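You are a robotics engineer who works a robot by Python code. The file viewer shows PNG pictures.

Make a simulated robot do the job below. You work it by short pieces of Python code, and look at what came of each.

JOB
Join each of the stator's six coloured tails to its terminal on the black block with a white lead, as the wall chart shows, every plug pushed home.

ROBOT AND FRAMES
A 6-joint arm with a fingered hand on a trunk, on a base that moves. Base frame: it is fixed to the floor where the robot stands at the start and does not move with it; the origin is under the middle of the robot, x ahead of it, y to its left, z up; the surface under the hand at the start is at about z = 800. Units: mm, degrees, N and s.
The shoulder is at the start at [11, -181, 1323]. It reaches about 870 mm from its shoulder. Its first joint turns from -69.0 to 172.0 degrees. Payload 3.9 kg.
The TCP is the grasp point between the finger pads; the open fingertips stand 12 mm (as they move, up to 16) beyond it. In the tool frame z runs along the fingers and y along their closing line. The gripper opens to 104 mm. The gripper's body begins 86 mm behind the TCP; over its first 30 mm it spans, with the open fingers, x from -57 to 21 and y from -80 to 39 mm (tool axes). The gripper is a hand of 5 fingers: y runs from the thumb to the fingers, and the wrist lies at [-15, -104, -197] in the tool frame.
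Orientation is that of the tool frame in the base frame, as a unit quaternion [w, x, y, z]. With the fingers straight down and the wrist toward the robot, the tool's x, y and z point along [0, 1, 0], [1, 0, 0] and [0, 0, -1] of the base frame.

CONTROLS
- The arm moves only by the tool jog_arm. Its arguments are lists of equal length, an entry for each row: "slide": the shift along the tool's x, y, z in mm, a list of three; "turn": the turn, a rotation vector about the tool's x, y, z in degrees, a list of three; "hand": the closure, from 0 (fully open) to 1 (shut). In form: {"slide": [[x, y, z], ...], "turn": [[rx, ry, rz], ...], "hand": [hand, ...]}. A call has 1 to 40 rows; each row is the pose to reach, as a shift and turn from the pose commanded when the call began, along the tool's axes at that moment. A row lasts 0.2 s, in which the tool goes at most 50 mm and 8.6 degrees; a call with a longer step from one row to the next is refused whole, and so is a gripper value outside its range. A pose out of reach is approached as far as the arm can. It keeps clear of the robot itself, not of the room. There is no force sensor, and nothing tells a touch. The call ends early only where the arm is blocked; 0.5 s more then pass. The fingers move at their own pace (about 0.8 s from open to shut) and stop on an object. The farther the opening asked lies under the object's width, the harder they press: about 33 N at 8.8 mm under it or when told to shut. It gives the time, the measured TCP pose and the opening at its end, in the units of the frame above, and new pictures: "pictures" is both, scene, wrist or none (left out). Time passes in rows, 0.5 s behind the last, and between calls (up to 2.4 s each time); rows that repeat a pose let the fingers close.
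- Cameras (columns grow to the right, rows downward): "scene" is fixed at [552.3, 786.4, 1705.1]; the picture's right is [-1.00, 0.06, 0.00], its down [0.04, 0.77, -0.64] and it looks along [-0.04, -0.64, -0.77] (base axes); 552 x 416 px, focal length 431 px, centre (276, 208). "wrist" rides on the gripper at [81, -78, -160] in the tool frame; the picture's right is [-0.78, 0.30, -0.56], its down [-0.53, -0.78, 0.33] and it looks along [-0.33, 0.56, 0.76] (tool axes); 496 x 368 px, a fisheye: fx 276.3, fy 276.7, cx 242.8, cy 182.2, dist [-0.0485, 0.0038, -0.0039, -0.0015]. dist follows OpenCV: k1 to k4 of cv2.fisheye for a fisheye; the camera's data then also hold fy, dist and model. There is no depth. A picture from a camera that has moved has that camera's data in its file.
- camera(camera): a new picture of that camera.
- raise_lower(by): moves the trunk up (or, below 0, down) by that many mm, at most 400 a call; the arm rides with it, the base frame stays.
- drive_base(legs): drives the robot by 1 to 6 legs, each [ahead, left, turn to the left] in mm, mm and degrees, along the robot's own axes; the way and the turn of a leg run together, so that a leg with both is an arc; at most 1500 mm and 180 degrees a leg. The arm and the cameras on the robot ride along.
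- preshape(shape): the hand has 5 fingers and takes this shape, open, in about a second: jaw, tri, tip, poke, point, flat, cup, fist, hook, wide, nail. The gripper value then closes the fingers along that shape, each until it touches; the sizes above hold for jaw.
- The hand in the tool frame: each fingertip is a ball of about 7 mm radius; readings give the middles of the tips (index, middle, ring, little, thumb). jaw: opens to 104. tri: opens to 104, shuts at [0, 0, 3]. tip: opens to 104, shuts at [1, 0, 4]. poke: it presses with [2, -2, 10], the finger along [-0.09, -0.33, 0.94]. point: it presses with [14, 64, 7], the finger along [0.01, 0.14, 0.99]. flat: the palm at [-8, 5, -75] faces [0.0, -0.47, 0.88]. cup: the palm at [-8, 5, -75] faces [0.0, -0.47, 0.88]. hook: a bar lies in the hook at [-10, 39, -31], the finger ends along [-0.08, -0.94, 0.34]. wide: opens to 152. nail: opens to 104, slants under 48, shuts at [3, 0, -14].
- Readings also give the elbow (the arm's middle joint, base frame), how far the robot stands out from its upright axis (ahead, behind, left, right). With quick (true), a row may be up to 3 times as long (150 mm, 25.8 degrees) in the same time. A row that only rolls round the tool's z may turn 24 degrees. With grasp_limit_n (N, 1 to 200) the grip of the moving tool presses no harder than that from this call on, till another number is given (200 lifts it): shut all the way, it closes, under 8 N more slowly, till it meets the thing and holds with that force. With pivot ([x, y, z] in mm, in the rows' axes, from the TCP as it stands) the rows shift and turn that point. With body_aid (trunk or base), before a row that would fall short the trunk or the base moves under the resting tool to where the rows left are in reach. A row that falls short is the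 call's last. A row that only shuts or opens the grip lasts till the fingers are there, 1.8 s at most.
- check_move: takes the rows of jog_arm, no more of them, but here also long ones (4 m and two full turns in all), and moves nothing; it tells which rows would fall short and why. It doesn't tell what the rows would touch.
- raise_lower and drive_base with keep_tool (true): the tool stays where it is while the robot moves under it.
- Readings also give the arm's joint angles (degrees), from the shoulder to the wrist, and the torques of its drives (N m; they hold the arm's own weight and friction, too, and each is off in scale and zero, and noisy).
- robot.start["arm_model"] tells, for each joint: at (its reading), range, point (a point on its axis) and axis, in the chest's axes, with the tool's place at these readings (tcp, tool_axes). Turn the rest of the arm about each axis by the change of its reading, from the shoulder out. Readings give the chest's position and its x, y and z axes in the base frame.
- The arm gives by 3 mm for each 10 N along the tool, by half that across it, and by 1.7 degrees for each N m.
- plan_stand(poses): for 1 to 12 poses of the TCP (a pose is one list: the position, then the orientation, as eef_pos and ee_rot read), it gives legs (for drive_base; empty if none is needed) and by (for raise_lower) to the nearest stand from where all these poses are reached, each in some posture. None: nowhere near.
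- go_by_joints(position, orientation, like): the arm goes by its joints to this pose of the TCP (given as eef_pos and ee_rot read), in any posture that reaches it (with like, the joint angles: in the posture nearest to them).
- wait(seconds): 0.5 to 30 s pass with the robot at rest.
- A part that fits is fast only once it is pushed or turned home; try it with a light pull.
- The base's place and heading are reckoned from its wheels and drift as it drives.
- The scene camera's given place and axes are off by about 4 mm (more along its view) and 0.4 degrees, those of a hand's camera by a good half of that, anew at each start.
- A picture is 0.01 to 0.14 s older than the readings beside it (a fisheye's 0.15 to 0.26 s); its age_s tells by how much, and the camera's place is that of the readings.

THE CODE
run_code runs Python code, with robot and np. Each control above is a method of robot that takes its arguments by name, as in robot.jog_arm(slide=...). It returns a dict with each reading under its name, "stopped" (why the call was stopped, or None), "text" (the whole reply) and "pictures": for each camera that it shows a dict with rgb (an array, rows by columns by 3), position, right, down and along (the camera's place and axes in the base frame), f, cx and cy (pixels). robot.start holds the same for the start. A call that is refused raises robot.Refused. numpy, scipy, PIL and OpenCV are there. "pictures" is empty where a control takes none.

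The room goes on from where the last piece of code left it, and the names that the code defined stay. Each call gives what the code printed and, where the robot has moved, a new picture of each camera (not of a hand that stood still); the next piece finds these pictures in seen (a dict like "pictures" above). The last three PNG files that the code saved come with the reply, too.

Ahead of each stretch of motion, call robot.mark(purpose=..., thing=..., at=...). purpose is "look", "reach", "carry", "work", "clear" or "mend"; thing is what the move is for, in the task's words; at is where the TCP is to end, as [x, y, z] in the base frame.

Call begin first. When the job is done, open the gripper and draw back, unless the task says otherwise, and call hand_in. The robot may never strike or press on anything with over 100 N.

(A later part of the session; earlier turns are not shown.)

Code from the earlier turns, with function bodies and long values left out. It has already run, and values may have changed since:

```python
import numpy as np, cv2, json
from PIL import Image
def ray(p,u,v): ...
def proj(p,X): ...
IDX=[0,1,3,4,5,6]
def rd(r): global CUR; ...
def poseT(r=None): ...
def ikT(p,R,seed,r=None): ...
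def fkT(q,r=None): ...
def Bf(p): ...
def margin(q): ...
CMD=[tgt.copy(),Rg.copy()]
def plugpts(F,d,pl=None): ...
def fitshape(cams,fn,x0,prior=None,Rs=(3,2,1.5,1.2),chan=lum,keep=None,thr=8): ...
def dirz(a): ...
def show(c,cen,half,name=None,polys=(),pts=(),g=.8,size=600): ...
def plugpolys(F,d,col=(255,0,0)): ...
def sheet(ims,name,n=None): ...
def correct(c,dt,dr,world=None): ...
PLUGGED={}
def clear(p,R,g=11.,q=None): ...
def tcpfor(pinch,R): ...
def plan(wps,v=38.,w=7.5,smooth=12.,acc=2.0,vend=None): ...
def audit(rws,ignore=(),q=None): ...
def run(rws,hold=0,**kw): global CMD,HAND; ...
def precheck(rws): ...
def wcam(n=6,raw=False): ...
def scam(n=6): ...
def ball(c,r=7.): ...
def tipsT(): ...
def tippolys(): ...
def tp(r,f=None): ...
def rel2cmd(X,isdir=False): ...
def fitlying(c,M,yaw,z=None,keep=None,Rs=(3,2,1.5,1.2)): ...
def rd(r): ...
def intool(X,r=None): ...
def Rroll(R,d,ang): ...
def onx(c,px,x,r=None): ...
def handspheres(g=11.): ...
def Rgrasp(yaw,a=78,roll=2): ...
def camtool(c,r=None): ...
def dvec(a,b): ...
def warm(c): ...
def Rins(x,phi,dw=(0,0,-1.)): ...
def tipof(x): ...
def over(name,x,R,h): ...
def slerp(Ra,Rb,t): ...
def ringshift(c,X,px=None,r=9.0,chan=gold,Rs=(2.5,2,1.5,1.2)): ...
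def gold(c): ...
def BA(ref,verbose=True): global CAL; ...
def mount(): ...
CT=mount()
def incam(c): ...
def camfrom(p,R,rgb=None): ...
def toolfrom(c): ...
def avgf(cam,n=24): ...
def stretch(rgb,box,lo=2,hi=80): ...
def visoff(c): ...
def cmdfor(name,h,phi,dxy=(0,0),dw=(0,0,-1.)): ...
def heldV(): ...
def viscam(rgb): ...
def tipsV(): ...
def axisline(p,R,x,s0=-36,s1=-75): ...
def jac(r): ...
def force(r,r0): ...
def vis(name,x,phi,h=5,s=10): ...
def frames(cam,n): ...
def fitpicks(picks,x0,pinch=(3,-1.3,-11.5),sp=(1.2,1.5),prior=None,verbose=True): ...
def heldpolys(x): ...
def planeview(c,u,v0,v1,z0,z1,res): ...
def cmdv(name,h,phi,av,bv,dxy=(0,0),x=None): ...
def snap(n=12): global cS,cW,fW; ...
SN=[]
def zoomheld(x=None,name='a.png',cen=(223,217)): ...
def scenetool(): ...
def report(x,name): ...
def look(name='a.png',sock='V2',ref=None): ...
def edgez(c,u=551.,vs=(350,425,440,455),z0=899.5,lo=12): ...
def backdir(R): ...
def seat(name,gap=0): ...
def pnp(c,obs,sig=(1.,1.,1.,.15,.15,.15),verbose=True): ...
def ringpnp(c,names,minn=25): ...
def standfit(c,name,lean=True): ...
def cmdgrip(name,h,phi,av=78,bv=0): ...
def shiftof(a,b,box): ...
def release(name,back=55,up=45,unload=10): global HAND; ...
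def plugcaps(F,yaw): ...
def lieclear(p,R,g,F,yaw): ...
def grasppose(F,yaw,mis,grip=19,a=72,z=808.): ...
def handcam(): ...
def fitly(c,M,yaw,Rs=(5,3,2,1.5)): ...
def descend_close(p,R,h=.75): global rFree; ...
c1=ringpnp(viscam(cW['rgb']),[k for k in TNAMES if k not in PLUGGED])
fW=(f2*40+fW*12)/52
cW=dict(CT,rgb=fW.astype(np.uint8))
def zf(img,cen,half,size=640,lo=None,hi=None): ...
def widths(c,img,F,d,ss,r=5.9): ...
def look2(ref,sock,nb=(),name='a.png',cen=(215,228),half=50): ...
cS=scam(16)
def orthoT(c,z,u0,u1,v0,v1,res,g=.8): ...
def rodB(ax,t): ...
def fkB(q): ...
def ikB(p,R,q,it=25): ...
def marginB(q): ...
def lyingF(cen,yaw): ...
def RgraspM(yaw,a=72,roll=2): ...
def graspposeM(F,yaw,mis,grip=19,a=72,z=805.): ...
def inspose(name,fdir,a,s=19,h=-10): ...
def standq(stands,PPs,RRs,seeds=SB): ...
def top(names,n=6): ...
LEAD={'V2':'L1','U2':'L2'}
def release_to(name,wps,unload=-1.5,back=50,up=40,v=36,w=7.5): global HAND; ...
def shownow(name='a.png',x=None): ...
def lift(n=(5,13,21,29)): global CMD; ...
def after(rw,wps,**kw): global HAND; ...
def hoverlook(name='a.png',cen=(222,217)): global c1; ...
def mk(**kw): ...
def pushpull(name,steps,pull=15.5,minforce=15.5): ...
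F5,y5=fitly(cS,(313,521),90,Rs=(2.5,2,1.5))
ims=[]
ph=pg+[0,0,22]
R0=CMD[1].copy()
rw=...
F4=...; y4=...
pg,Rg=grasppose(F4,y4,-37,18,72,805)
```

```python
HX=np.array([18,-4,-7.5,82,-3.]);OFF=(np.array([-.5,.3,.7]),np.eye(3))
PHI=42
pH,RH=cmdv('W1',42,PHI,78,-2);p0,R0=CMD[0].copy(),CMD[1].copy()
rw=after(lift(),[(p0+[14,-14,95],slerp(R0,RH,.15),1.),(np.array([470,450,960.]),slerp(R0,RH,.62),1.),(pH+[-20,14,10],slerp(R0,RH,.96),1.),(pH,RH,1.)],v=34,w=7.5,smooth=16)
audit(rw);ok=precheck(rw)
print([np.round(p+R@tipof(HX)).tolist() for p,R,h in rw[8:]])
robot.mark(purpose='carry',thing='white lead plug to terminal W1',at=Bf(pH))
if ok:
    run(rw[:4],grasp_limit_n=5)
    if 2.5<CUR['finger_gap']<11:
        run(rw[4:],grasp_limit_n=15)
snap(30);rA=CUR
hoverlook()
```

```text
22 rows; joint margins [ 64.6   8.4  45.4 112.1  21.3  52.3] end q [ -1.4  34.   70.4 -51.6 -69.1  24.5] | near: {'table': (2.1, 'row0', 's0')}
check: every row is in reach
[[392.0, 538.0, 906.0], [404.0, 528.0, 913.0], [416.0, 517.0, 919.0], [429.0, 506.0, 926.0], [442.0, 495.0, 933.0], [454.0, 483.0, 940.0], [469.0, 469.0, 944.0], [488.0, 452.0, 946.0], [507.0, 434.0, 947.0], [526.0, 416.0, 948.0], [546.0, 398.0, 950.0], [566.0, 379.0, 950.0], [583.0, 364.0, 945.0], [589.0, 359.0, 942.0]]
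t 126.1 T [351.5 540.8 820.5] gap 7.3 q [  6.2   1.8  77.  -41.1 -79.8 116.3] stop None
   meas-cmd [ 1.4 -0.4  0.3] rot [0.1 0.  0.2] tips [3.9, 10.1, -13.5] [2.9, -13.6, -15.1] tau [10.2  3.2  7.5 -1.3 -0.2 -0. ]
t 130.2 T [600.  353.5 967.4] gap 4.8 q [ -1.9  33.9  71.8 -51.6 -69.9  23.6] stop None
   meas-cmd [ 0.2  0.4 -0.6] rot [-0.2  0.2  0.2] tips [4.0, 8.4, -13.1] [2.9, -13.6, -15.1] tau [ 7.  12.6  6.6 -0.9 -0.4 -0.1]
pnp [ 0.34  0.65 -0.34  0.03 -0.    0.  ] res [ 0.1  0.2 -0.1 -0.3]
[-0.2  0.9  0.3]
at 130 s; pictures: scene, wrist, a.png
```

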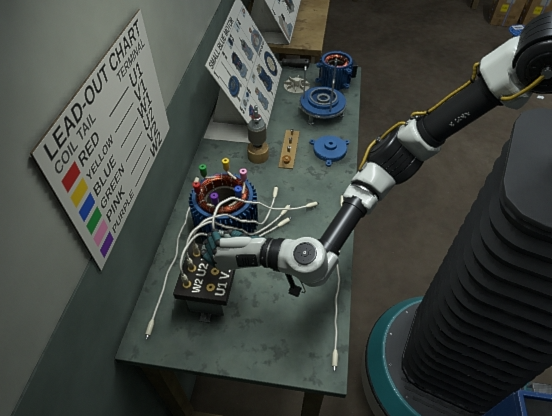

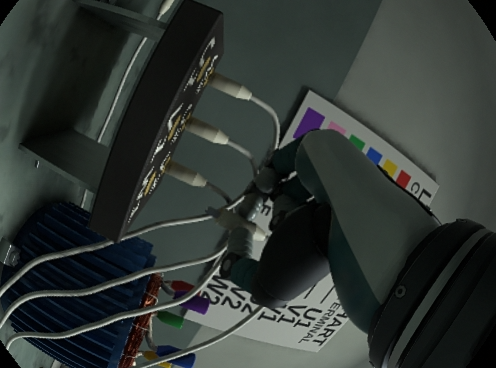

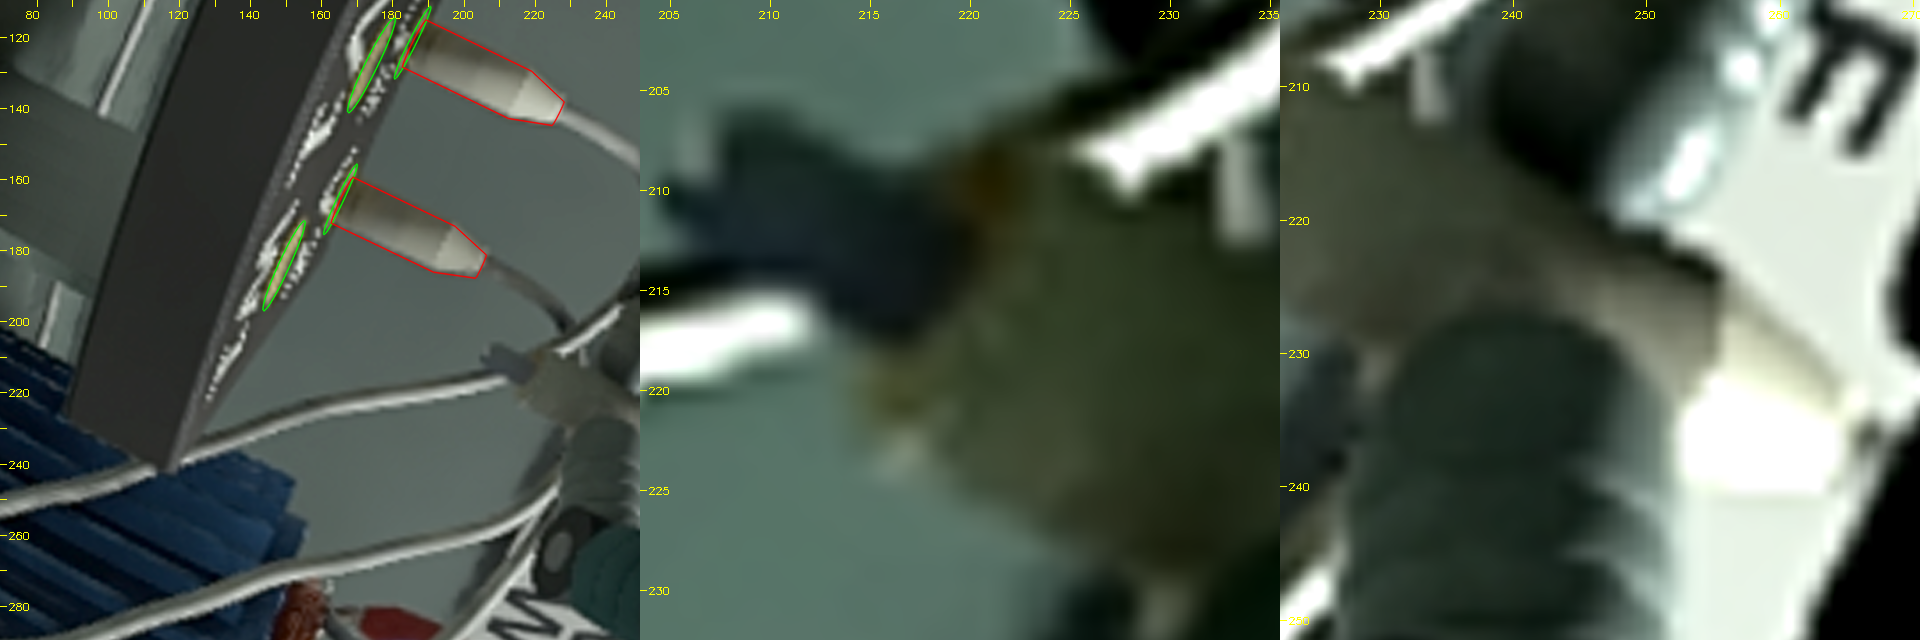

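```python
w_=600*(2*fW[...,0]-fW[...,1]-fW[...,2])/(fW.sum(2)+60)
x0=np.array([19.5,-3,-7.5,83,-3.])
sheet([show(dict(CT,rgb=zf(fW,(214,214),9,lo=25,hi=75)),(217,215),18,size=640,g=1),show(dict(CT,rgb=zf(w_,(225,218),14)),(236,222),36,size=640,g=1),show(cW,(254,230),18,size=640,g=.7)],'a.png')
print(fW[205,212],fW[212,213],fW[218,226])
```

```text
[58.  68.8 64. ] [32.6 38.  38.1] [43.3 48.4 39.2]
at 130 s; pictures: a.png
```

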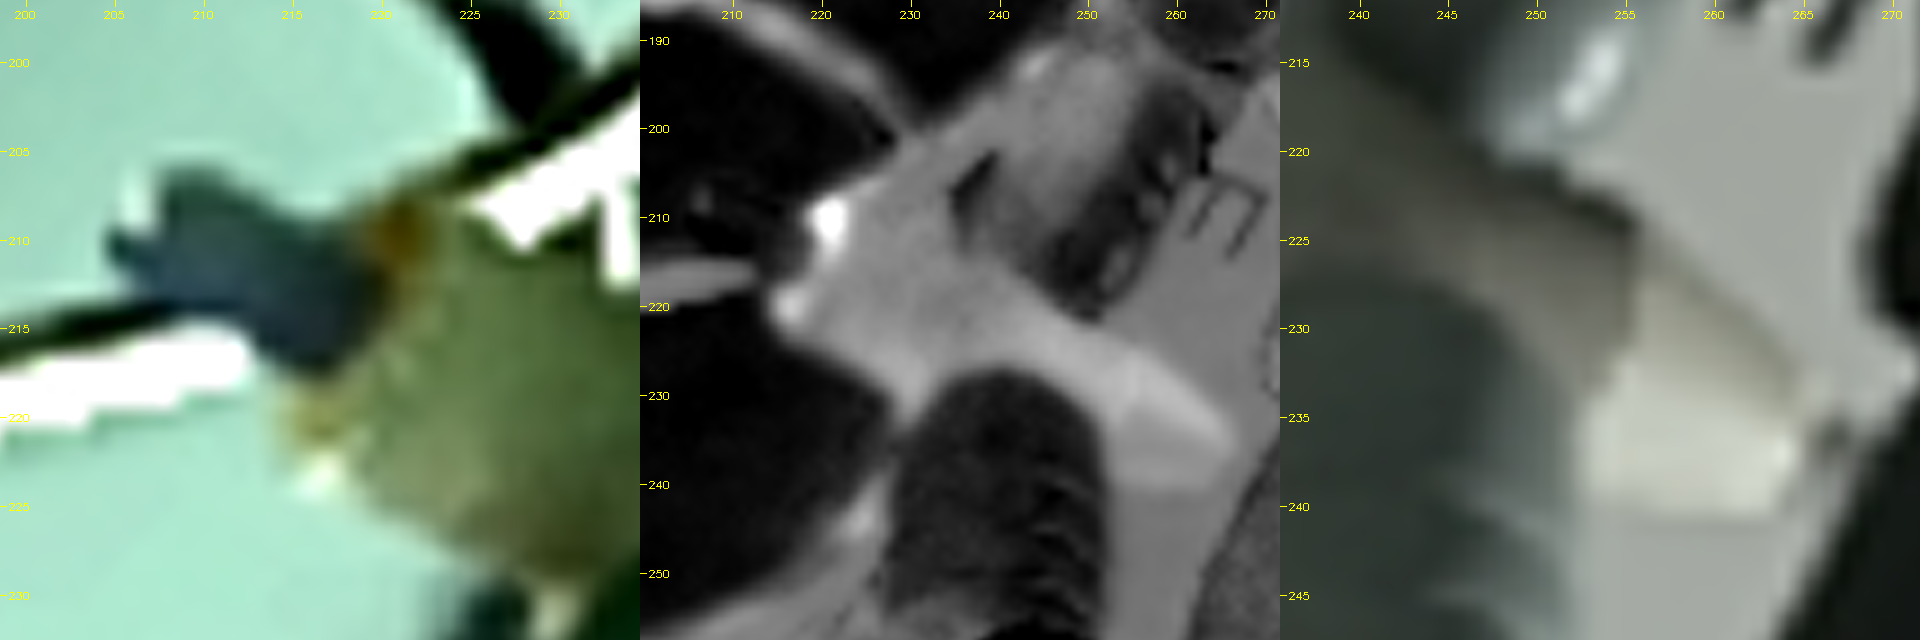

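```python
pk=mk(tip=[(205.3,208.9)],pinside=[(213,207.4),(213.5,216)],rim=[(218.5,208.8),(214.4,219.5),(223,211),(222,215.5),(219,221.3)],side=[(227,209.7),(221,226),(227,229),(254,222.5)],rim2=[(256,225),(255.3,229),(253.5,234)],rear=[(264,236)])
x=fitpicks(pk,[18,-3,-8,84,0],pinch=(3.5,-3.,-10.3));OFF=visoff(c1);report(x,'W1');zoomheld(x,cen=(217,214))
# W2 lead: wrist picks, matched to its trace in an earlier scene picture
sS=SN[-3]['s'];tr=np.array([(181.5,264),(183.5,256),(188,247),(195,240.5),(205,236.5),(218,235),(232,235.5),(246,237),(258,237),(268,232.5)])
from scipy.interpolate import splprep,splev
trd=np.array(splev(np.linspace(0,1,300),splprep(tr.T,s=0)[0])).T
for px in [(240,199),(208,216),(160,224),(120,236),(75,251)]:
    o,d=ray(c1,*px);ts=np.arange(120,330,1.);X=o+ts[:,None]*d;e=np.linalg.norm(proj(sS,X)[:,None]-trd[None],axis=2).min(1);print(px,X[e.argmin()],e.min().round(2))
Image.fromarray(show(sS,(225,245),50,pts=[(t,(255,0,0)) for t in tr],size=700)).save('b.png')
```

```text
held [16.8  0.4  0.4 50.  13.2] +- [0.5 0.5 1.  1.8 0.9] tip [24.2  2.6  6.7] grip from face 17.4 res [ 2.8  0.3  1.3 -0.9 -0.6  1.1  0.4 -0.2 -1.4 -0.2  0.7  0.5 -0.1  0.5 -0.  -0.9  0.5  1.1  0.5  0.2]
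tip - socket [14.5 -4.5 42.8] lean [28.5 -9.6]
(240, 199) [625.6 365.5 965.8] 0.14
(208, 216) [616.7 344.9 948.2] 0.13
(160, 224) [618.4 319.9 916.8] 0.07
(120, 236) [610.9 296.9 889.9] 0.11
(75, 251) [594.4 271.9 858.4] 0.07
at 130 s; pictures: a.png, b.png
```

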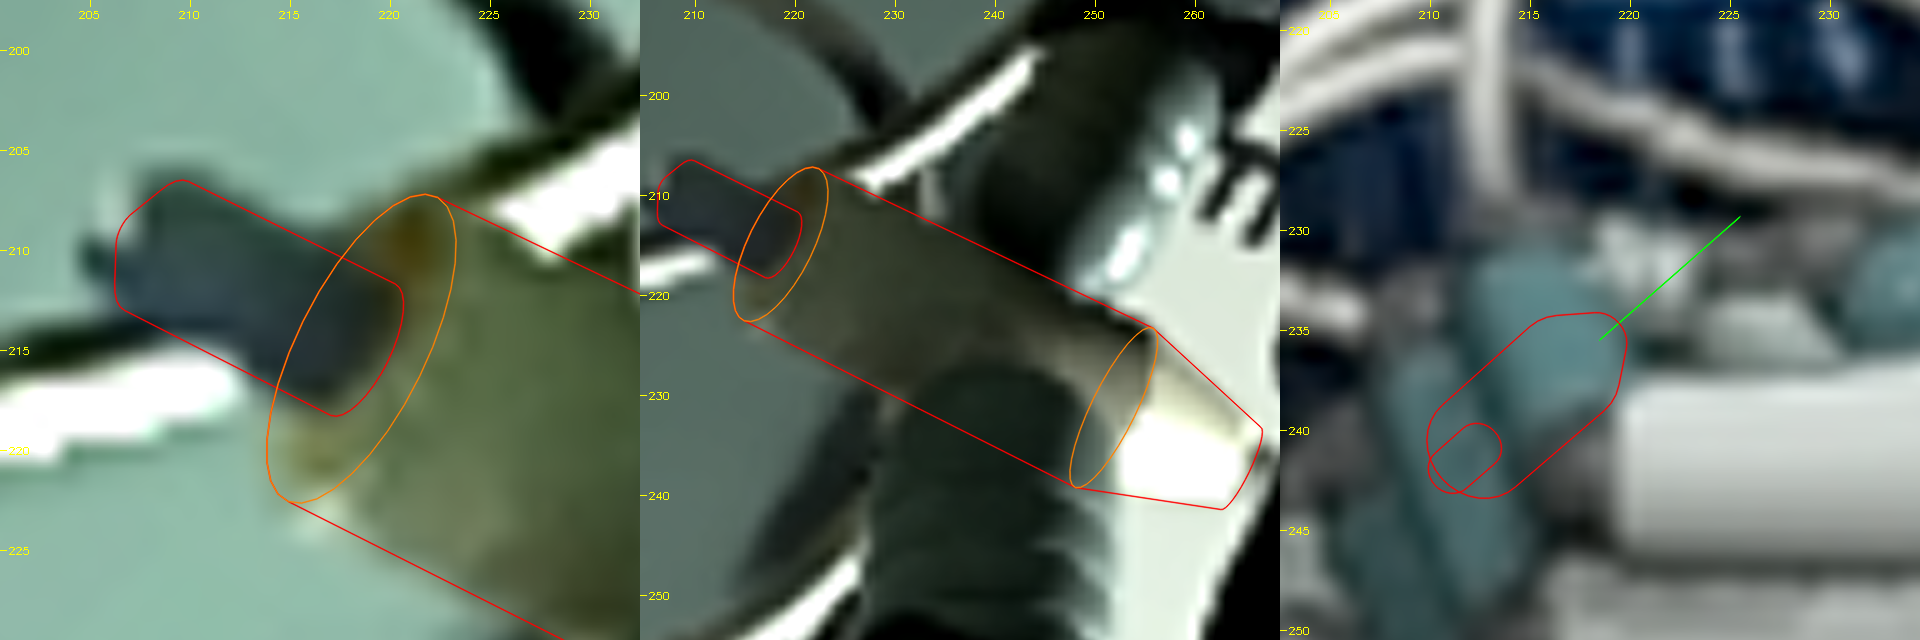

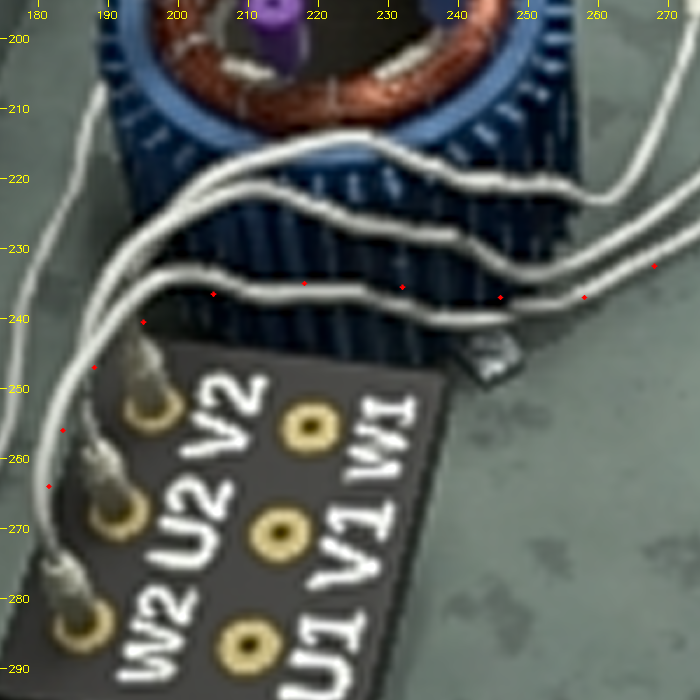

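```python
x=fitpicks(pk,[19,-3,-9,88,-3],pinch=(3.5,-3.,-10.3),prior=(np.array([19,0,0,84,0]),np.array([99,99,99,5,99])));report(x,'W1');zoomheld(x,cen=(217,214))
```

```text
held [20.4 -4.3 -8.7 88.5 -5.2] +- [0.5 0.6 1.3 1.4 0.8] tip [30.3 -5.2 -8.4] grip from face 17.0 res [ 0.2 -0.6  0.9 -1.6  0.8 -0.9 -0.5  0.3  1.1 -1.2 -0.1  0.3  0.  -0.2 -1.1 -0.4 -1.9 -0.4 -0.2 -0.8  0.  -0.  -0.1  0.9 -0.1]
tip - socket [-2.   2.3 39.7] lean [-9.4  5.6]
at 130 s; pictures: a.png
```

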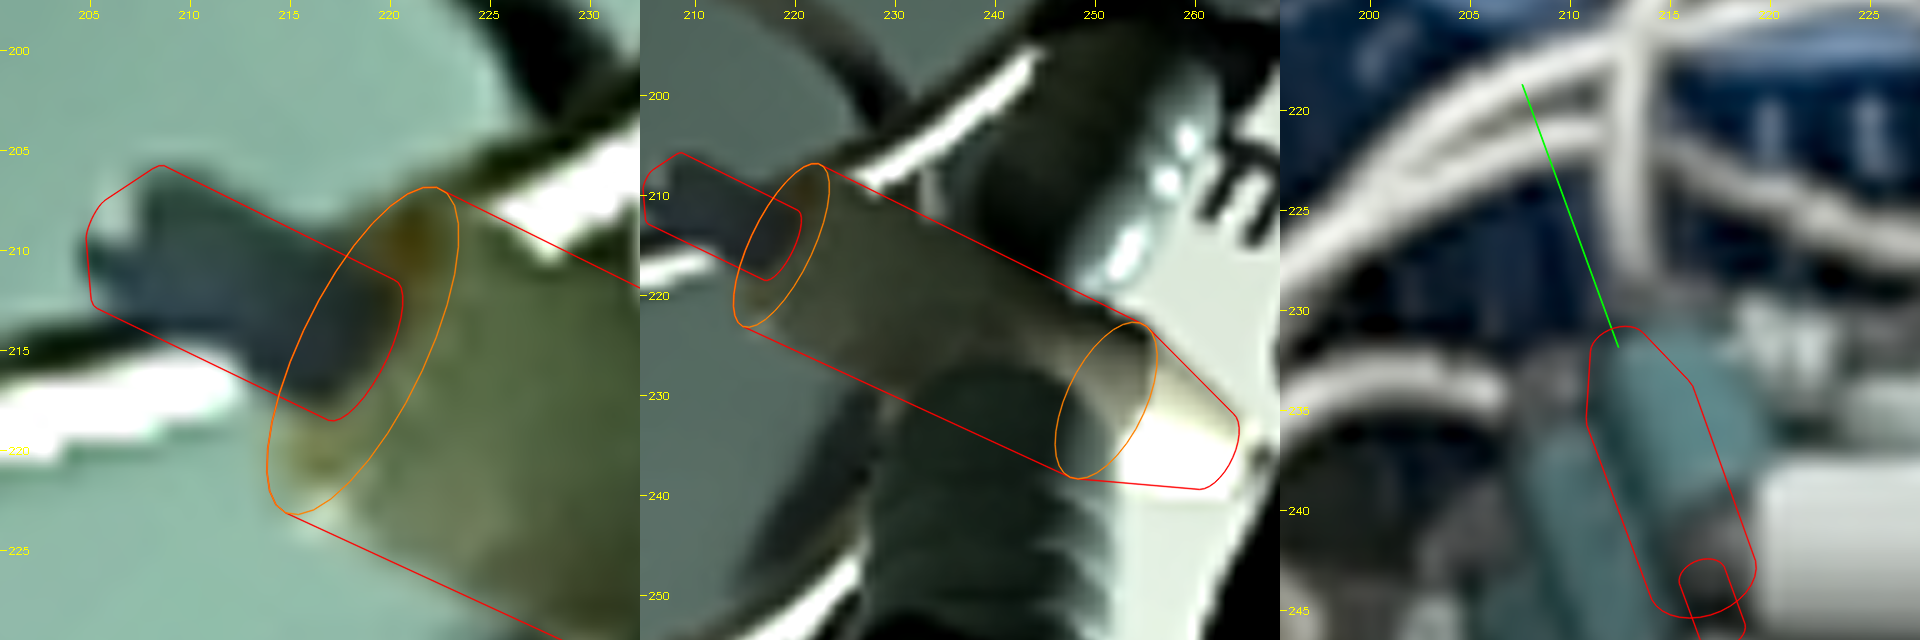

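```python
HX=fitpicks(pk,[19,-3,-9,87,-3],pinch=(3.5,-3.,-10.3),prior=(np.array([19,0,0,87,0]),np.array([99,99,99,.2,99])))
for k in PLUGGED: standfit(c1,k)
p1,R1=cmdv('W1',2,PHI,82,-3,dxy=(.3,-.1))
rw=plan([(p1+[0,0,14],R1,1.),(p1,R1,1.)],v=12,smooth=4);audit(rw);print(clear(p1-[0,0,18],R1)['block'])
robot.mark(purpose='carry',thing='white lead plug to terminal W1',at=Bf(p1))
run(rw,grasp_limit_n=15);rB=CUR
look2(rB,'W1',['U2','V2'],cen=(235,205),half=60)
```

```text
held [20.1 -3.9 -7.8 87.  -4.6] +- [0.5 0.5 1.  0.2 0.6] tip [30.  -4.7 -7.3] grip from face 16.7 res [ 0.2 -0.5  1.  -1.6  1.2 -0.5 -0.1  0.8  1.5 -1.  -0.1  0.4  0.  -0.5 -1.3 -0.6 -1.5 -0.3 -0.3 -1.1  0.  -0.  -0.1  0.2 -0. ]
V2 gap, side, lean [ 1.3  0.1 -1.2] 0.33 [88]
U2 gap, side, lean [ 1.6 -0.  -1. ] 0.32 [95]
W2 gap, side, lean [ 1.4 -0.5 -2. ] 0.31 [94]
5 rows; joint margins [ 65.2  33.9  32.8 100.8  46.2 139.2] end q [  2.4  30.   57.8 -63.2 -65.7  32.8] | near: {'p_U2': (20.1, 'row3', 's5'), 'block': (23.0, 'row4', 's17')}
(5.077673488463461, 15)
t 131.4 T [600.6 353.1 930.3] gap 4.8 q [  2.   29.9  58.8 -63.2 -66.2  32.5] stop None
   meas-cmd [ 1.4  0.7 -0.9] rot [-0.1  0.   0.1] tips [4.0, 8.4, -13.1] [2.9, -13.6, -15.1] tau [ 7.8 11.7  5.8 -0.8 -0.6  0.1]
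U2 gap, side, lean [-0.5 -0.2 -0.4] 0.36 [60]
V2 gap, side, lean [-0.6 -0.8 -1.4] 0.31 [62]
edge [897.1 898.1 898.4 897.3] force (0.0, array([0., 0., 0.]))
tip - socket [ 0.3 -0.1  2. ] lean [-4.5  2.6]
at 131 s; pictures: scene, wrist, a.png
```

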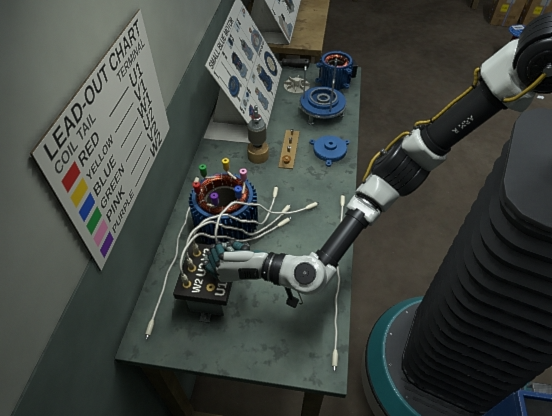

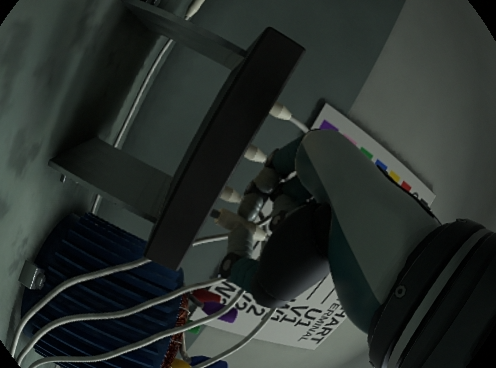

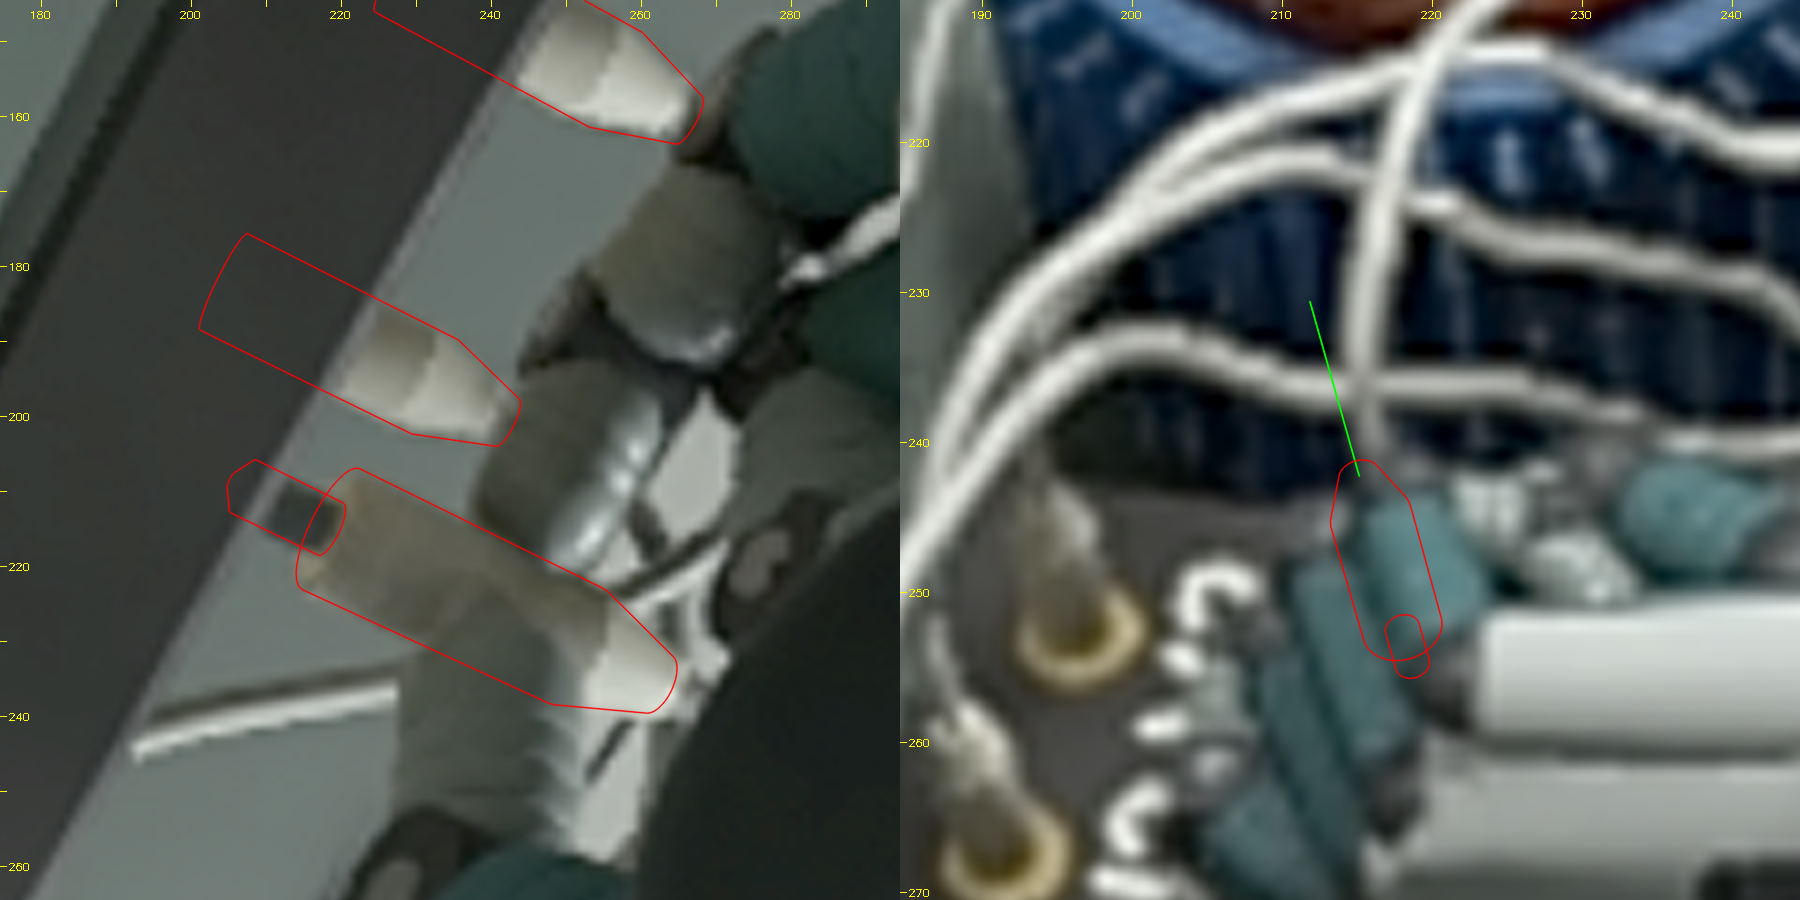

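```python
def enter(name,dxy=(0,0),steps=(2,5,8,11,14)):
    p2=CMD[0]+np.r_[dxy,0];R2=CMD[1].copy();z0=poseT()[0][2]
    robot.mark(purpose='work',thing='push the plug home in '+name,at=Bf(p2-[0,0,27]))
    run([(p2-[0,0,z],R2,1.) for z in steps],grasp_limit_n=25);tv=z0-poseT()[0][2];f=force(CUR,rB);print('travel',tv,'force',f);return tv,f[0]
tv,f=enter('W1',(-.8,-.2))
if tv>7.5 and f<12: pushpull('W1',(2,5,8,11,13))
look2(rB,'W1',[],cen=(235,225))
```

```text
t 132.8 T [598.9 353.3 921.5] gap 3.6 q [  3.1  29.2  55.3 -65.3 -65.1  35.1] stop None
   meas-cmd [0.5 1.1 4.3] rot [ 0.1 -0.4  0.1] tips [4.0, 8.4, -13.1] [1.3, -11.8, -16.0] tau [5.1 7.  2.9 1.  0.3 0.3]
travel 8.799999999999955 force (10.0, array([-0.3,  0.8,  9.9]))
t 134.4 T [600.6 352.3 913.6] gap 2.9 q [  4.3  28.7  52.  -67.1 -64.1  37.4] stop None
   meas-cmd [2.2 0.1 9.4] rot [ 0.1 -0.6  0.1] tips [4.0, 8.4, -13.1] [-1.2, -11.8, -15.6] tau [2.2 2.6 1.2 2.4 1.6 0.6]
travel 7.899999999999977 force (18.7, array([-0.2, -0.4, 18.8]))
t 135.4 T [598.6 351.8 916.8] gap 2.7 q [  2.8  29.   55.7 -65.1 -65.3  34.8] stop None
   meas-cmd [ 0.2 -0.4 -2.9] rot [-0.1  0.3 -0.1] tips [4.0, 8.4, -13.1] [2.3, -10.9, -16.4] tau [10.7 14.1  7.5 -2.  -1.5 -0.1]
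rose 3.199999999999932
edge [901.7 902.2 902.1 901.7] force (-6.6, array([ 1.6, -0. , -6.8]))
tip - socket [-0.5 -0.3 -9.5] lean [-4.5  2.6]
at 135 s; pictures: scene, wrist, a.png
```

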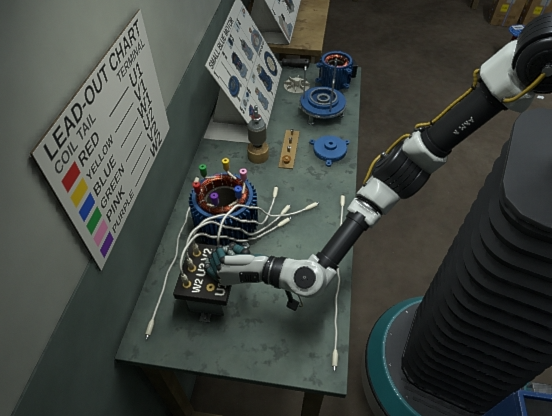

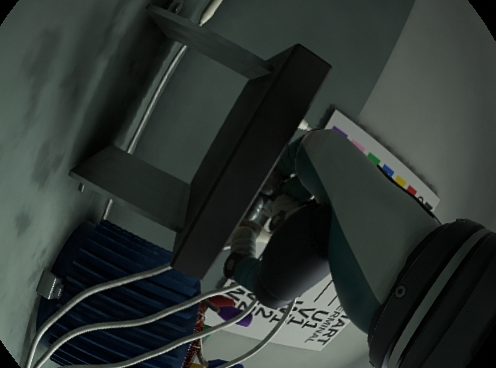

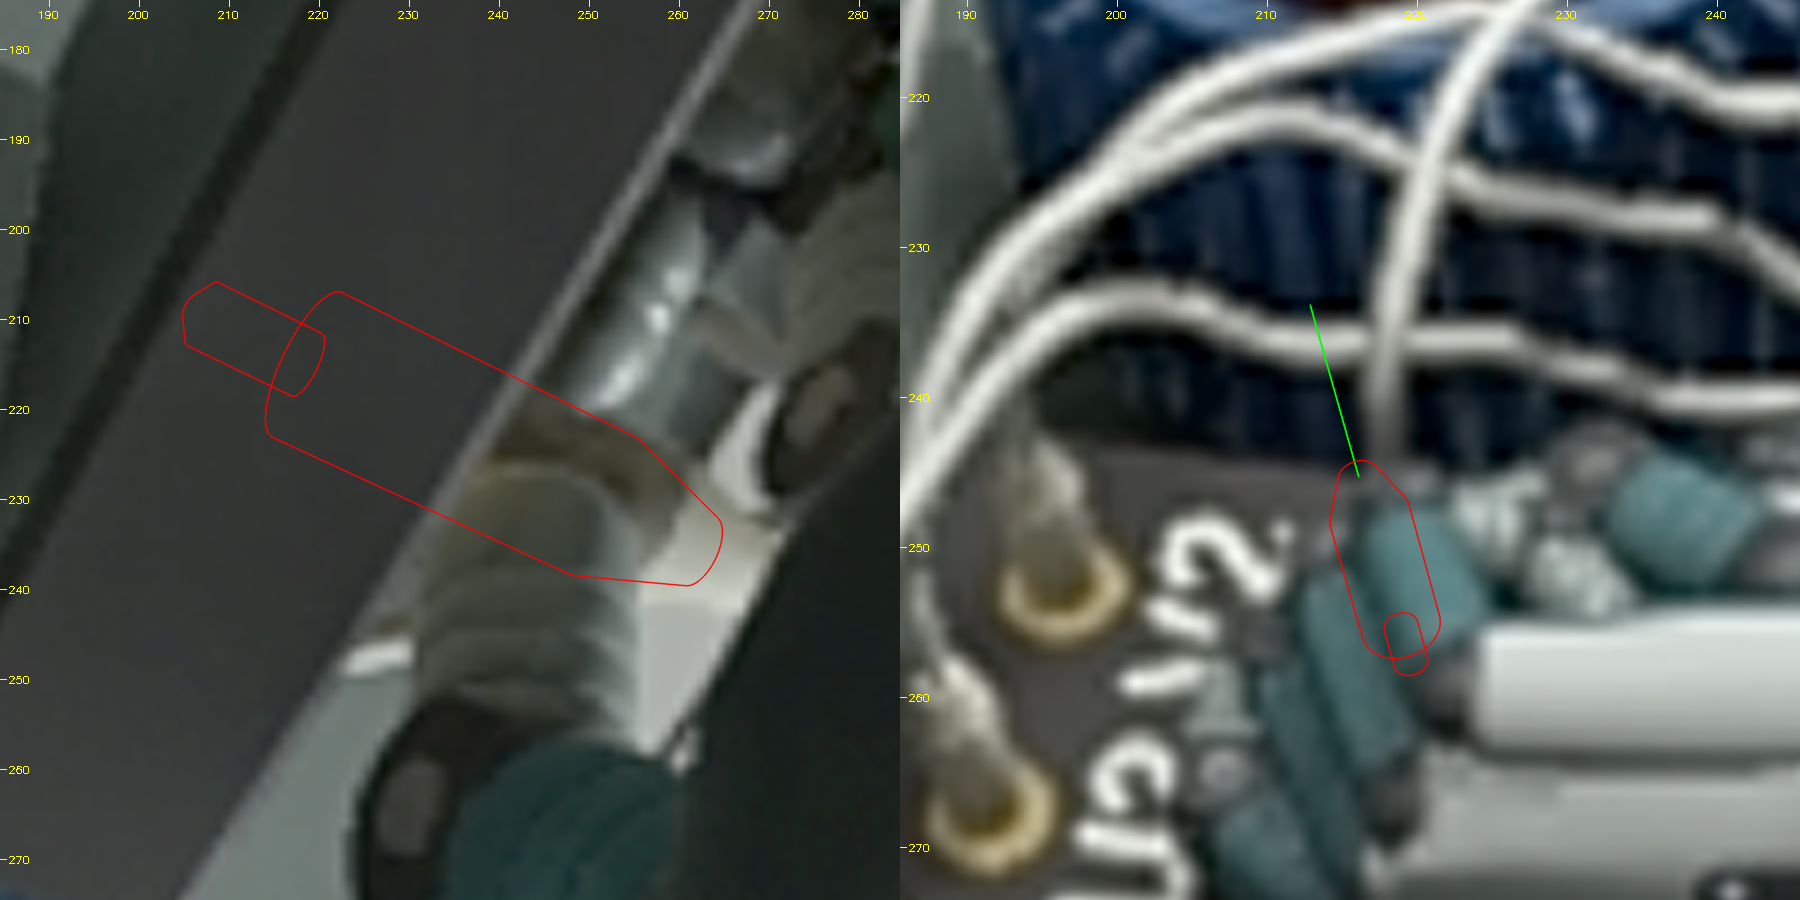

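```python
PLUGGED['W1']=1;LEAD['W1']='L4'
run(release('W1',unload=-3.5,up=50),grasp_limit_n=15)
snap(12);c2=viscam(cW['rgb'])
for k in PLUGGED: standfit(c2,k)
sheet([show(c2,proj(c2,CAL['pts']['V2']+[-20,10,15]),70,polys=sum([seat(k,.5) for k in PLUGGED],[]),size=800,g=.6),cv2.resize(orthoT(cS,807,270,670,20,420,.5),(800,800))],'a.png')
F5,y5=fitly(cS,(313,521),90,Rs=(2.5,2,1.5))
for mis in (0,10,20):
    p,R=grasppose(F5,y5,mis,17,72,805);print(mis,[margin(ikT(p+[0,0,z],R,[0,5,0,80,-30,-60,100])[0]).min().round(1) for z in (0,22,70)])
```

```text
9 rows; joint margins [ 69.2  30.7  29.   98.3  43.1 136.1] end q [  3.4  26.1  67.9 -63.4 -71.9  23.1] | near: {'block': (7.8, 'row2', 's15'), 'p_U2': (17.1, 'row2', 's4')}
t 138.3 T [562.1 392.5 966.2] gap 23.9 q [  3.2  26.   68.5 -63.4 -72.1  22.7] stop None
   meas-cmd [ 0.8 -0.3  0. ] rot [-0.   0.1 -0. ] tips [1.9, 20.6, -12.8] [2.1, -19.2, -14.5] tau [ 9.1 10.1  6.8 -1.  -0.5 -0. ]
V2 gap, side, lean [ 3.   1.1 -0.1] 0.41 [75]
U2 gap, side, lean [ 3.8  0.8 -1.2] 0.37 [78]
W2 gap, side, lean [ 3.1  0.8 -2.2] 0.37 [82]
W1 gap, side, lean [3.7 0.5 2.4] 0.37 [78]
lying [313.8 516.5  87.8] 0.61 [47]
0 [np.float64(2.8), np.float64(2.9), np.float64(3.3)]
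10 [np.float64(5.5), np.float64(5.9), np.float64(6.8)]
20 [np.float64(8.6), np.float64(9.3), np.float64(11.0)]
at 138 s; pictures: scene, wrist, a.png
```

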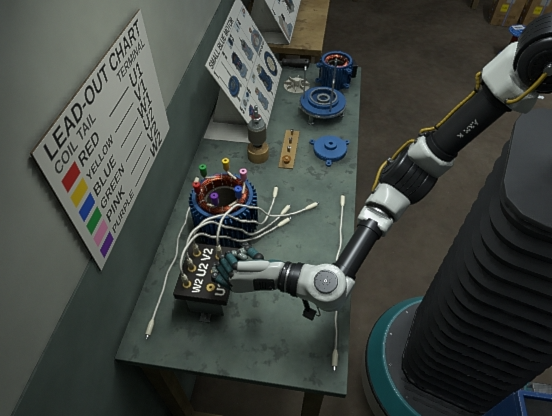

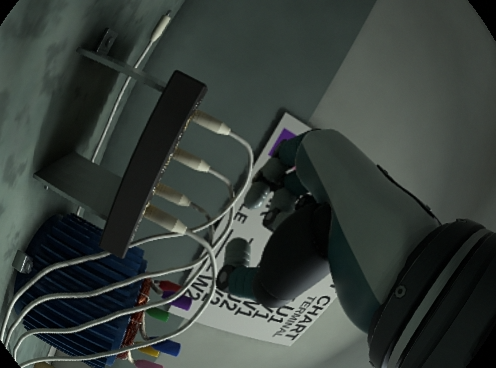

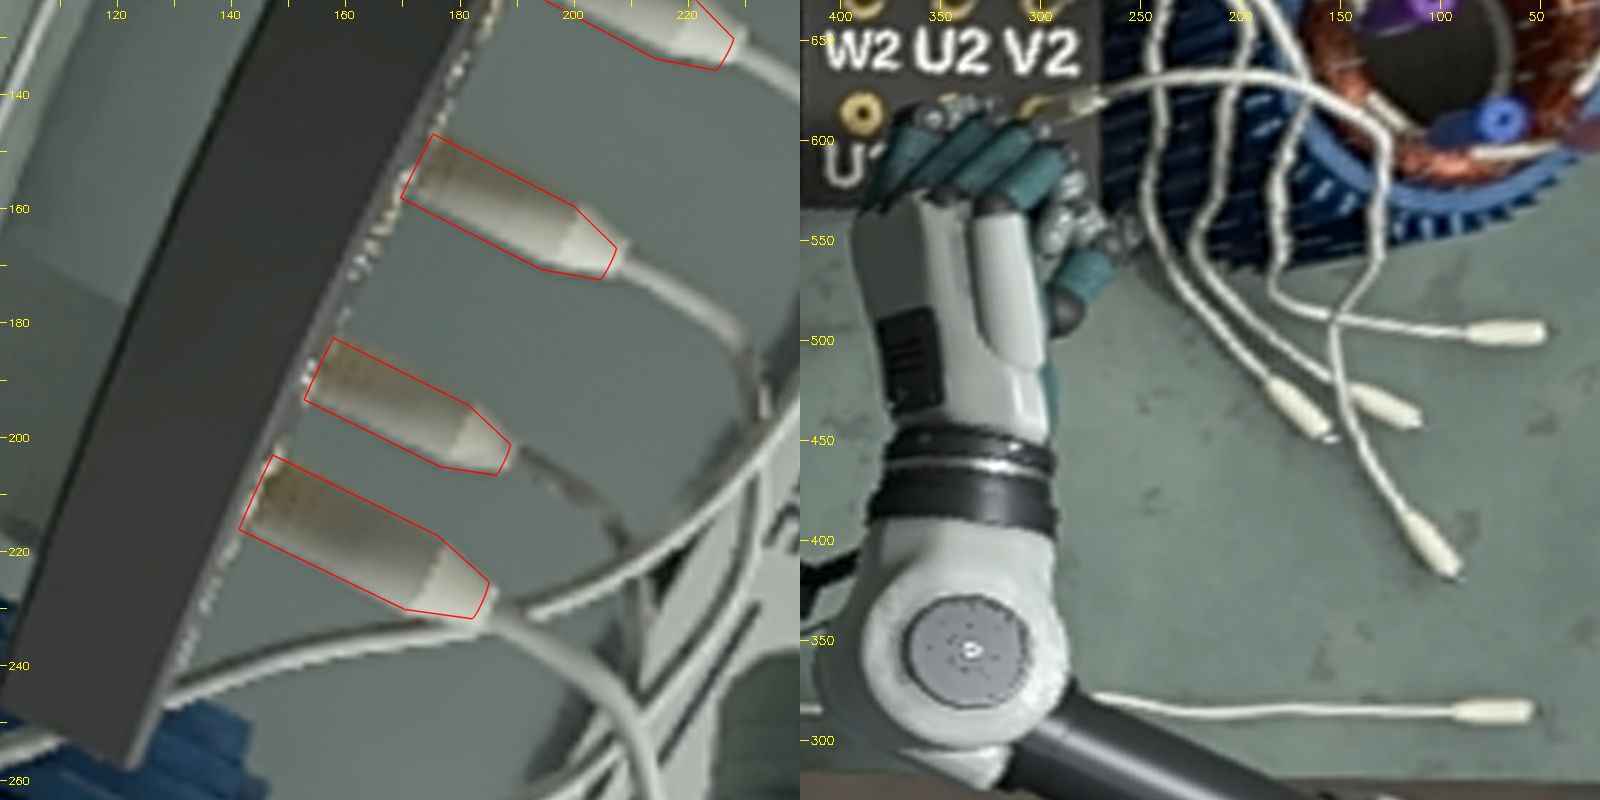

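```python
HM=[np.array([(222,262),(222,244),(230,235),(244,235),(252,245),(253,262),(257,258),(260,243),(268,230),(260,226),(262,212),(250,212),(241,202),(248,178),(300,120),(496,120),(496,368),(250,368),(212,292),(212,270)],np.int32)]
HMASK=np.zeros((368,496),np.uint8);cv2.fillPoly(HMASK,HM,1)
def keepvis(c,P,X,x): return 1.-HMASK[np.clip(P[:,1].round().astype(int),0,367),np.clip(P[:,0].round().astype(int),0,495)]
def fitlyv(c,M,yaw,Rs=(5,3,2,1.5),sy=4):
    z=CAL['zp'];x=fitshape([c],lambda x:plugpts(np.r_[x[:2],z]+17*dirz(x[2]),dirz(x[2])),[M[0],M[1],yaw],Rs=Rs,chan=warm,thr=5,keep=keepvis,prior=lambda x:np.array([(x[2]-yaw)/sy*.5]))
    print('lying',x,round(fitshape.rms,2),fitshape.n);return np.r_[x[:2],z]+17*dirz(x[2]),x[2]
FR4,yR4=fitly(cS,(398,104),-142,Rs=(2.5,2,1.5))
pg,Rg=graspposeM(FR4,yR4,5,19,74,805);ph=pg+[0,0,24];R0=CMD[1].copy()
rw=plan([(np.array([480,270,1000.]),slerp(R0,Rg,.5),.76),(ph+[8,12,70],slerp(R0,Rg,.95),.75),(ph,Rg,.75)],v=40,w=8,smooth=16);q=audit(rw);precheck(rw)
Fd=np.r_[np.array([322,178.])+36*dirz(-118)[:2],807];pd,Rd=graspposeM(Fd,-118,0,19,74,806);print(pg,pd,margin(ikT(pd,Rd,q)[0]))
for p,R,h in rw[::2]: print(p,p+R@CT['position'])
```

```text
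lying [ 398.6  106.5 -141.6] 0.49 [36]
17 rows; joint margins [-99. -99. -99. -99. -99. -99.] end q [-53.9  56.8 105.3  27.2 -85.3 138.2] | near: {'table': (21.2, 'row16', 's0')}
check: would fall short: row 8, 9, 10, 11, 12, 13, 14, 15, 16, 17 (row 8: joint 5 at its end (1 is at the shoulder); short by 7.0 mm and 2.0 degrees; another posture of the arm reaches the last pose; with body_aid the robot looks for a place from which the rows are in reach)
[397.5 102.5 792.1] [313.2 157.1 793.1] [ 22.3  25.1  35.6 153.3  23.2  61.1]
[557.2 386.7 967.8] [386.9 468.  909.1]
[535.7 354.2 976.8] [383.  472.1 933.9]
[512.5 319.  986.5] [385.1 469.  967. ]
[489.2 283.9 996. ] [ 392.2  455.9 1005. ]
[465.7 240.1 978.1] [ 402.   422.9 1018.7]
[442.  190.7 941.9] [ 412.3  372.  1015.1]
[418.4 141.3 905.7] [ 421.1  309.1 1010.2]
[401.7 108.8 852.6] [425.3 260.2 977.5]
[397.5 102.5 816.1] [426.1 248.8 945.9]
at 138 s; pictures: scene, wrist
```

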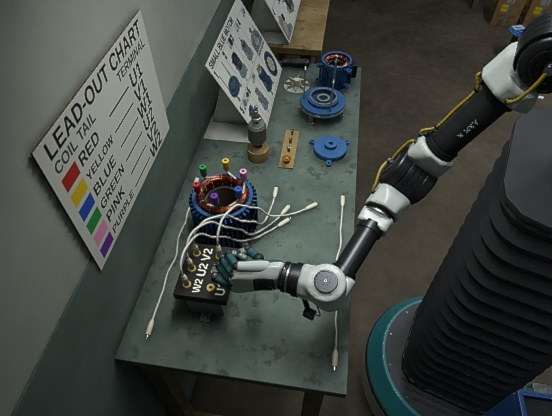

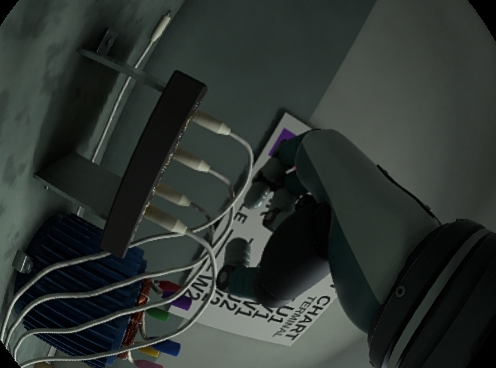

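```python
def jway(pA,RA,pB,RB,qA,qB=None,n=6,bump=(0,0,0)):
    """way points between two poses along a straight line in the joints"""
    qA=ikT(pA,RA,qA)[0];qB,e=ikT(pB,RB,qA if qB is None else qB);assert e<1,e
    out=[]
    for t in np.arange(1,n+1)/n:
        p,R,_=fkT(qA+(qB-qA)*t);U,_,V=np.linalg.svd(R);out.append((p+np.array(bump)*np.sin(np.pi*t),U@V))
    out[-1]=(pB,RB);return out,qB
ws,qB=jway(CMD[0],CMD[1],ph+[3,6,45],Rg,CUR['joint angles'],[-54,57,0,105,27,-85,138],bump=(0,0,25))
rw=plan([(p,R,.75) for p,R in ws]+[(ph,Rg,.75)],v=40,w=8,smooth=14);q=audit(rw);precheck(rw)
for p,R,h in rw[::2]: print(p,p+R@CT['position'])
```

```text
Traceback (most recent call last):
  File "code130", line 8, in <module>
    ws,qB=jway(CMD[0],CMD[1],ph+[3,6,45],Rg,CUR['joint angles'],[-54,57,0,105,27,-85,138],bump=(0,0,25))
          ~~~~^^^^^^^^^^^^^^^^^^^^^^^^^^^^^^^^^^^^^^^^^^^^^^^^^^^^^^^^^^^^^^^^^^^^^^^^^^^^^^^^^^^^^^^^^^
  File "code130", line 3, in jway
    qA=ikT(pA,RA,qA)[0];qB,e=ikT(pB,RB,qA if qB is None else qB);assert e<1,e
                                                                        ^^^
AssertionError: 44.29901760735877
at 138 s; pictures: none, as the robot has not moved
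```

```python
for mis in (5,20,35):
    p,R=graspposeM(FR4,yR4,mis,19,74,805);q=np.array([-50,50,0,100,25,-85,130.])
    for z in (0,25,50,80,120):
        q2,e=ikT(p+[0,0,z],R,q);print(mis,z,q2[IDX],round(e,1),margin(q2).min().round(1))
for mis in (0,-20,-35):
    p,R=grasppose(FR4,yR4,mis,19,74,805);q=np.array([-40,60,0,60,110,-70,-120.])
    for z in (0,25,80):
        q2,e=ikT(p+[0,0,z],R,q);print('X',mis,z,q2[IDX],round(e,1),margin(q2).min().round(1))
```

```text
5 0 [-46.8  48.1  99.2  20.5 -86.6 130.8] 0.0 19.2
5 25 [-54.3  57.3 105.6  27.5 -85.1 138.7] 0.0 11.7
5 50 [-67.4  74.1 111.8  37.8 -77.  153.1] 5.4 -2.1
5 80 [-84.9  98.5 120.2  52.5 -62.7 173.4] 70.8 -26.5
5 120 [-82.4 100.  128.4  58.8 -71.1 177.2] 124.4 -28.0
20 0 [-51.1  46.3 100.8   9.  -79.9 123. ] 0.0 14.9
20 25 [-58.4  55.  107.   14.8 -79.9 130.9] 0.0 7.6
20 50 [-73.1  73.5 113.4  23.6 -73.7 148.9] 4.0 -7.1
20 80 [-89.8  96.2 121.9  35.6 -65.4 170.9] 69.1 -24.2
20 120 [ -56.    50.   129.5   27.5 -120.2  136.8] 143.3 -5.2
35 0 [-55.8  45.3 101.2  -1.7 -71.  116.9] 0.0 10.2
35 25 [-63.2  53.8 107.2   2.6 -72.1 124.9] 0.0 2.8
35 50 [-78.9  73.2 113.2   9.1 -69.  145.7] 2.4 -12.9
35 80 [-91.1  89.4 120.9  16.6 -66.7 161.9] 66.6 -25.1
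35 120 [-89.7  87.2 133.6  28.2 -78.8 159.3] 152.0 -23.7
X 0 0 [ -33.1   61.6   51.5  126.8  -76.6 -116.5] 0.0 10.4
X 0 25 [ -42.8   67.8   58.2  137.1  -72.3 -117.1] 0.0 4.2
X 0 80 [ -70.9   87.3   64.1  172.4  -66.2 -131.5] 0.0 -15.3
X -20 0 [ -41.5   63.1   51.9  145.   -66.9 -111.2] 0.0 8.9
X -20 25 [ -51.1   69.1   57.5  156.1  -63.6 -113.8] 0.0 2.9
X -20 80 [ -81.3   88.2   61.6  195.4  -64.3 -131.7] 0.0 -31.4
X -35 0 [ -48.9   64.    54.2  160.   -58.3 -108.8] 0.0 4.0
X -35 25 [ -58.3   70.    58.8  172.   -56.5 -113.1] 0.0 -8.0
X -35 80 [ -92.4   90.4   61.8  216.6  -64.2 -133.7] 0.0 -52.6
at 138 s; pictures: none, as the robot has not moved
```

```python
pg,Rg=grasppose(F5,y5,12,16.5,72,805);ph=pg+[0,0,22];R0=CMD[1].copy()
rw=plan([(np.array([440,462,935.]),slerp(R0,Rg,.55),.76),(ph+[8,-3,45],slerp(R0,Rg,.97),.75),(ph,Rg,.75)],v=38,w=8,smooth=14);q=audit(rw)
RH=Rins(np.r_[0,0,0,78,0],48)
for t in (.1,.2,.35): print([margin(ikT(np.array(p),slerp(Rg,RH,t),q)[0]).min().round(1) for p in ([325,515,930.],[345,510,1060.],[365,505,1070.])])
if precheck(rw):
    robot.mark(purpose='reach',thing='white lead, left plug (for V1)',at=Bf(pg))
    run(rw)
    ch=handcam();F5,y5=fitlyv(ch,F5[:2]-17*dirz(y5)[:2],y5,sy=20)
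    sheet([show(ch,(232,225),50,polys=plugpolys(F5,dirz(y5)),size=700,g=.8)],'a.png')
```

```text
16 rows; joint margins [ 54.2   6.5  40.2 102.1  31.   90.6] end q [-11.8   7.5  95.1 -26.1 -53.8  81.4] | near: {'table': (19.4, 'row15', 's0')}
[np.float64(7.9), np.float64(11.0), np.float64(10.5)]
[np.float64(4.4), np.float64(10.1), np.float64(8.3)]
[np.float64(1.9), np.float64(13.2), np.float64(10.8)]
check: every row is in reach
t 142.0 T [314.1 517.  813.2] gap 24.8 q [-12.2   7.6  95.9 -25.8 -54.1  81. ] stop None
   meas-cmd [-1.3 -2.9  0. ] rot [0.  0.  0.3] tips [1.9, 20.6, -12.8] [2.1, -19.2, -14.5] tau [ 4.6  3.5  8.2 -1.2  0.2 -0.1]
lying [313.4 522.2  90.6] 0.37 [97]
at 142 s; pictures: scene, wrist, a.png
```

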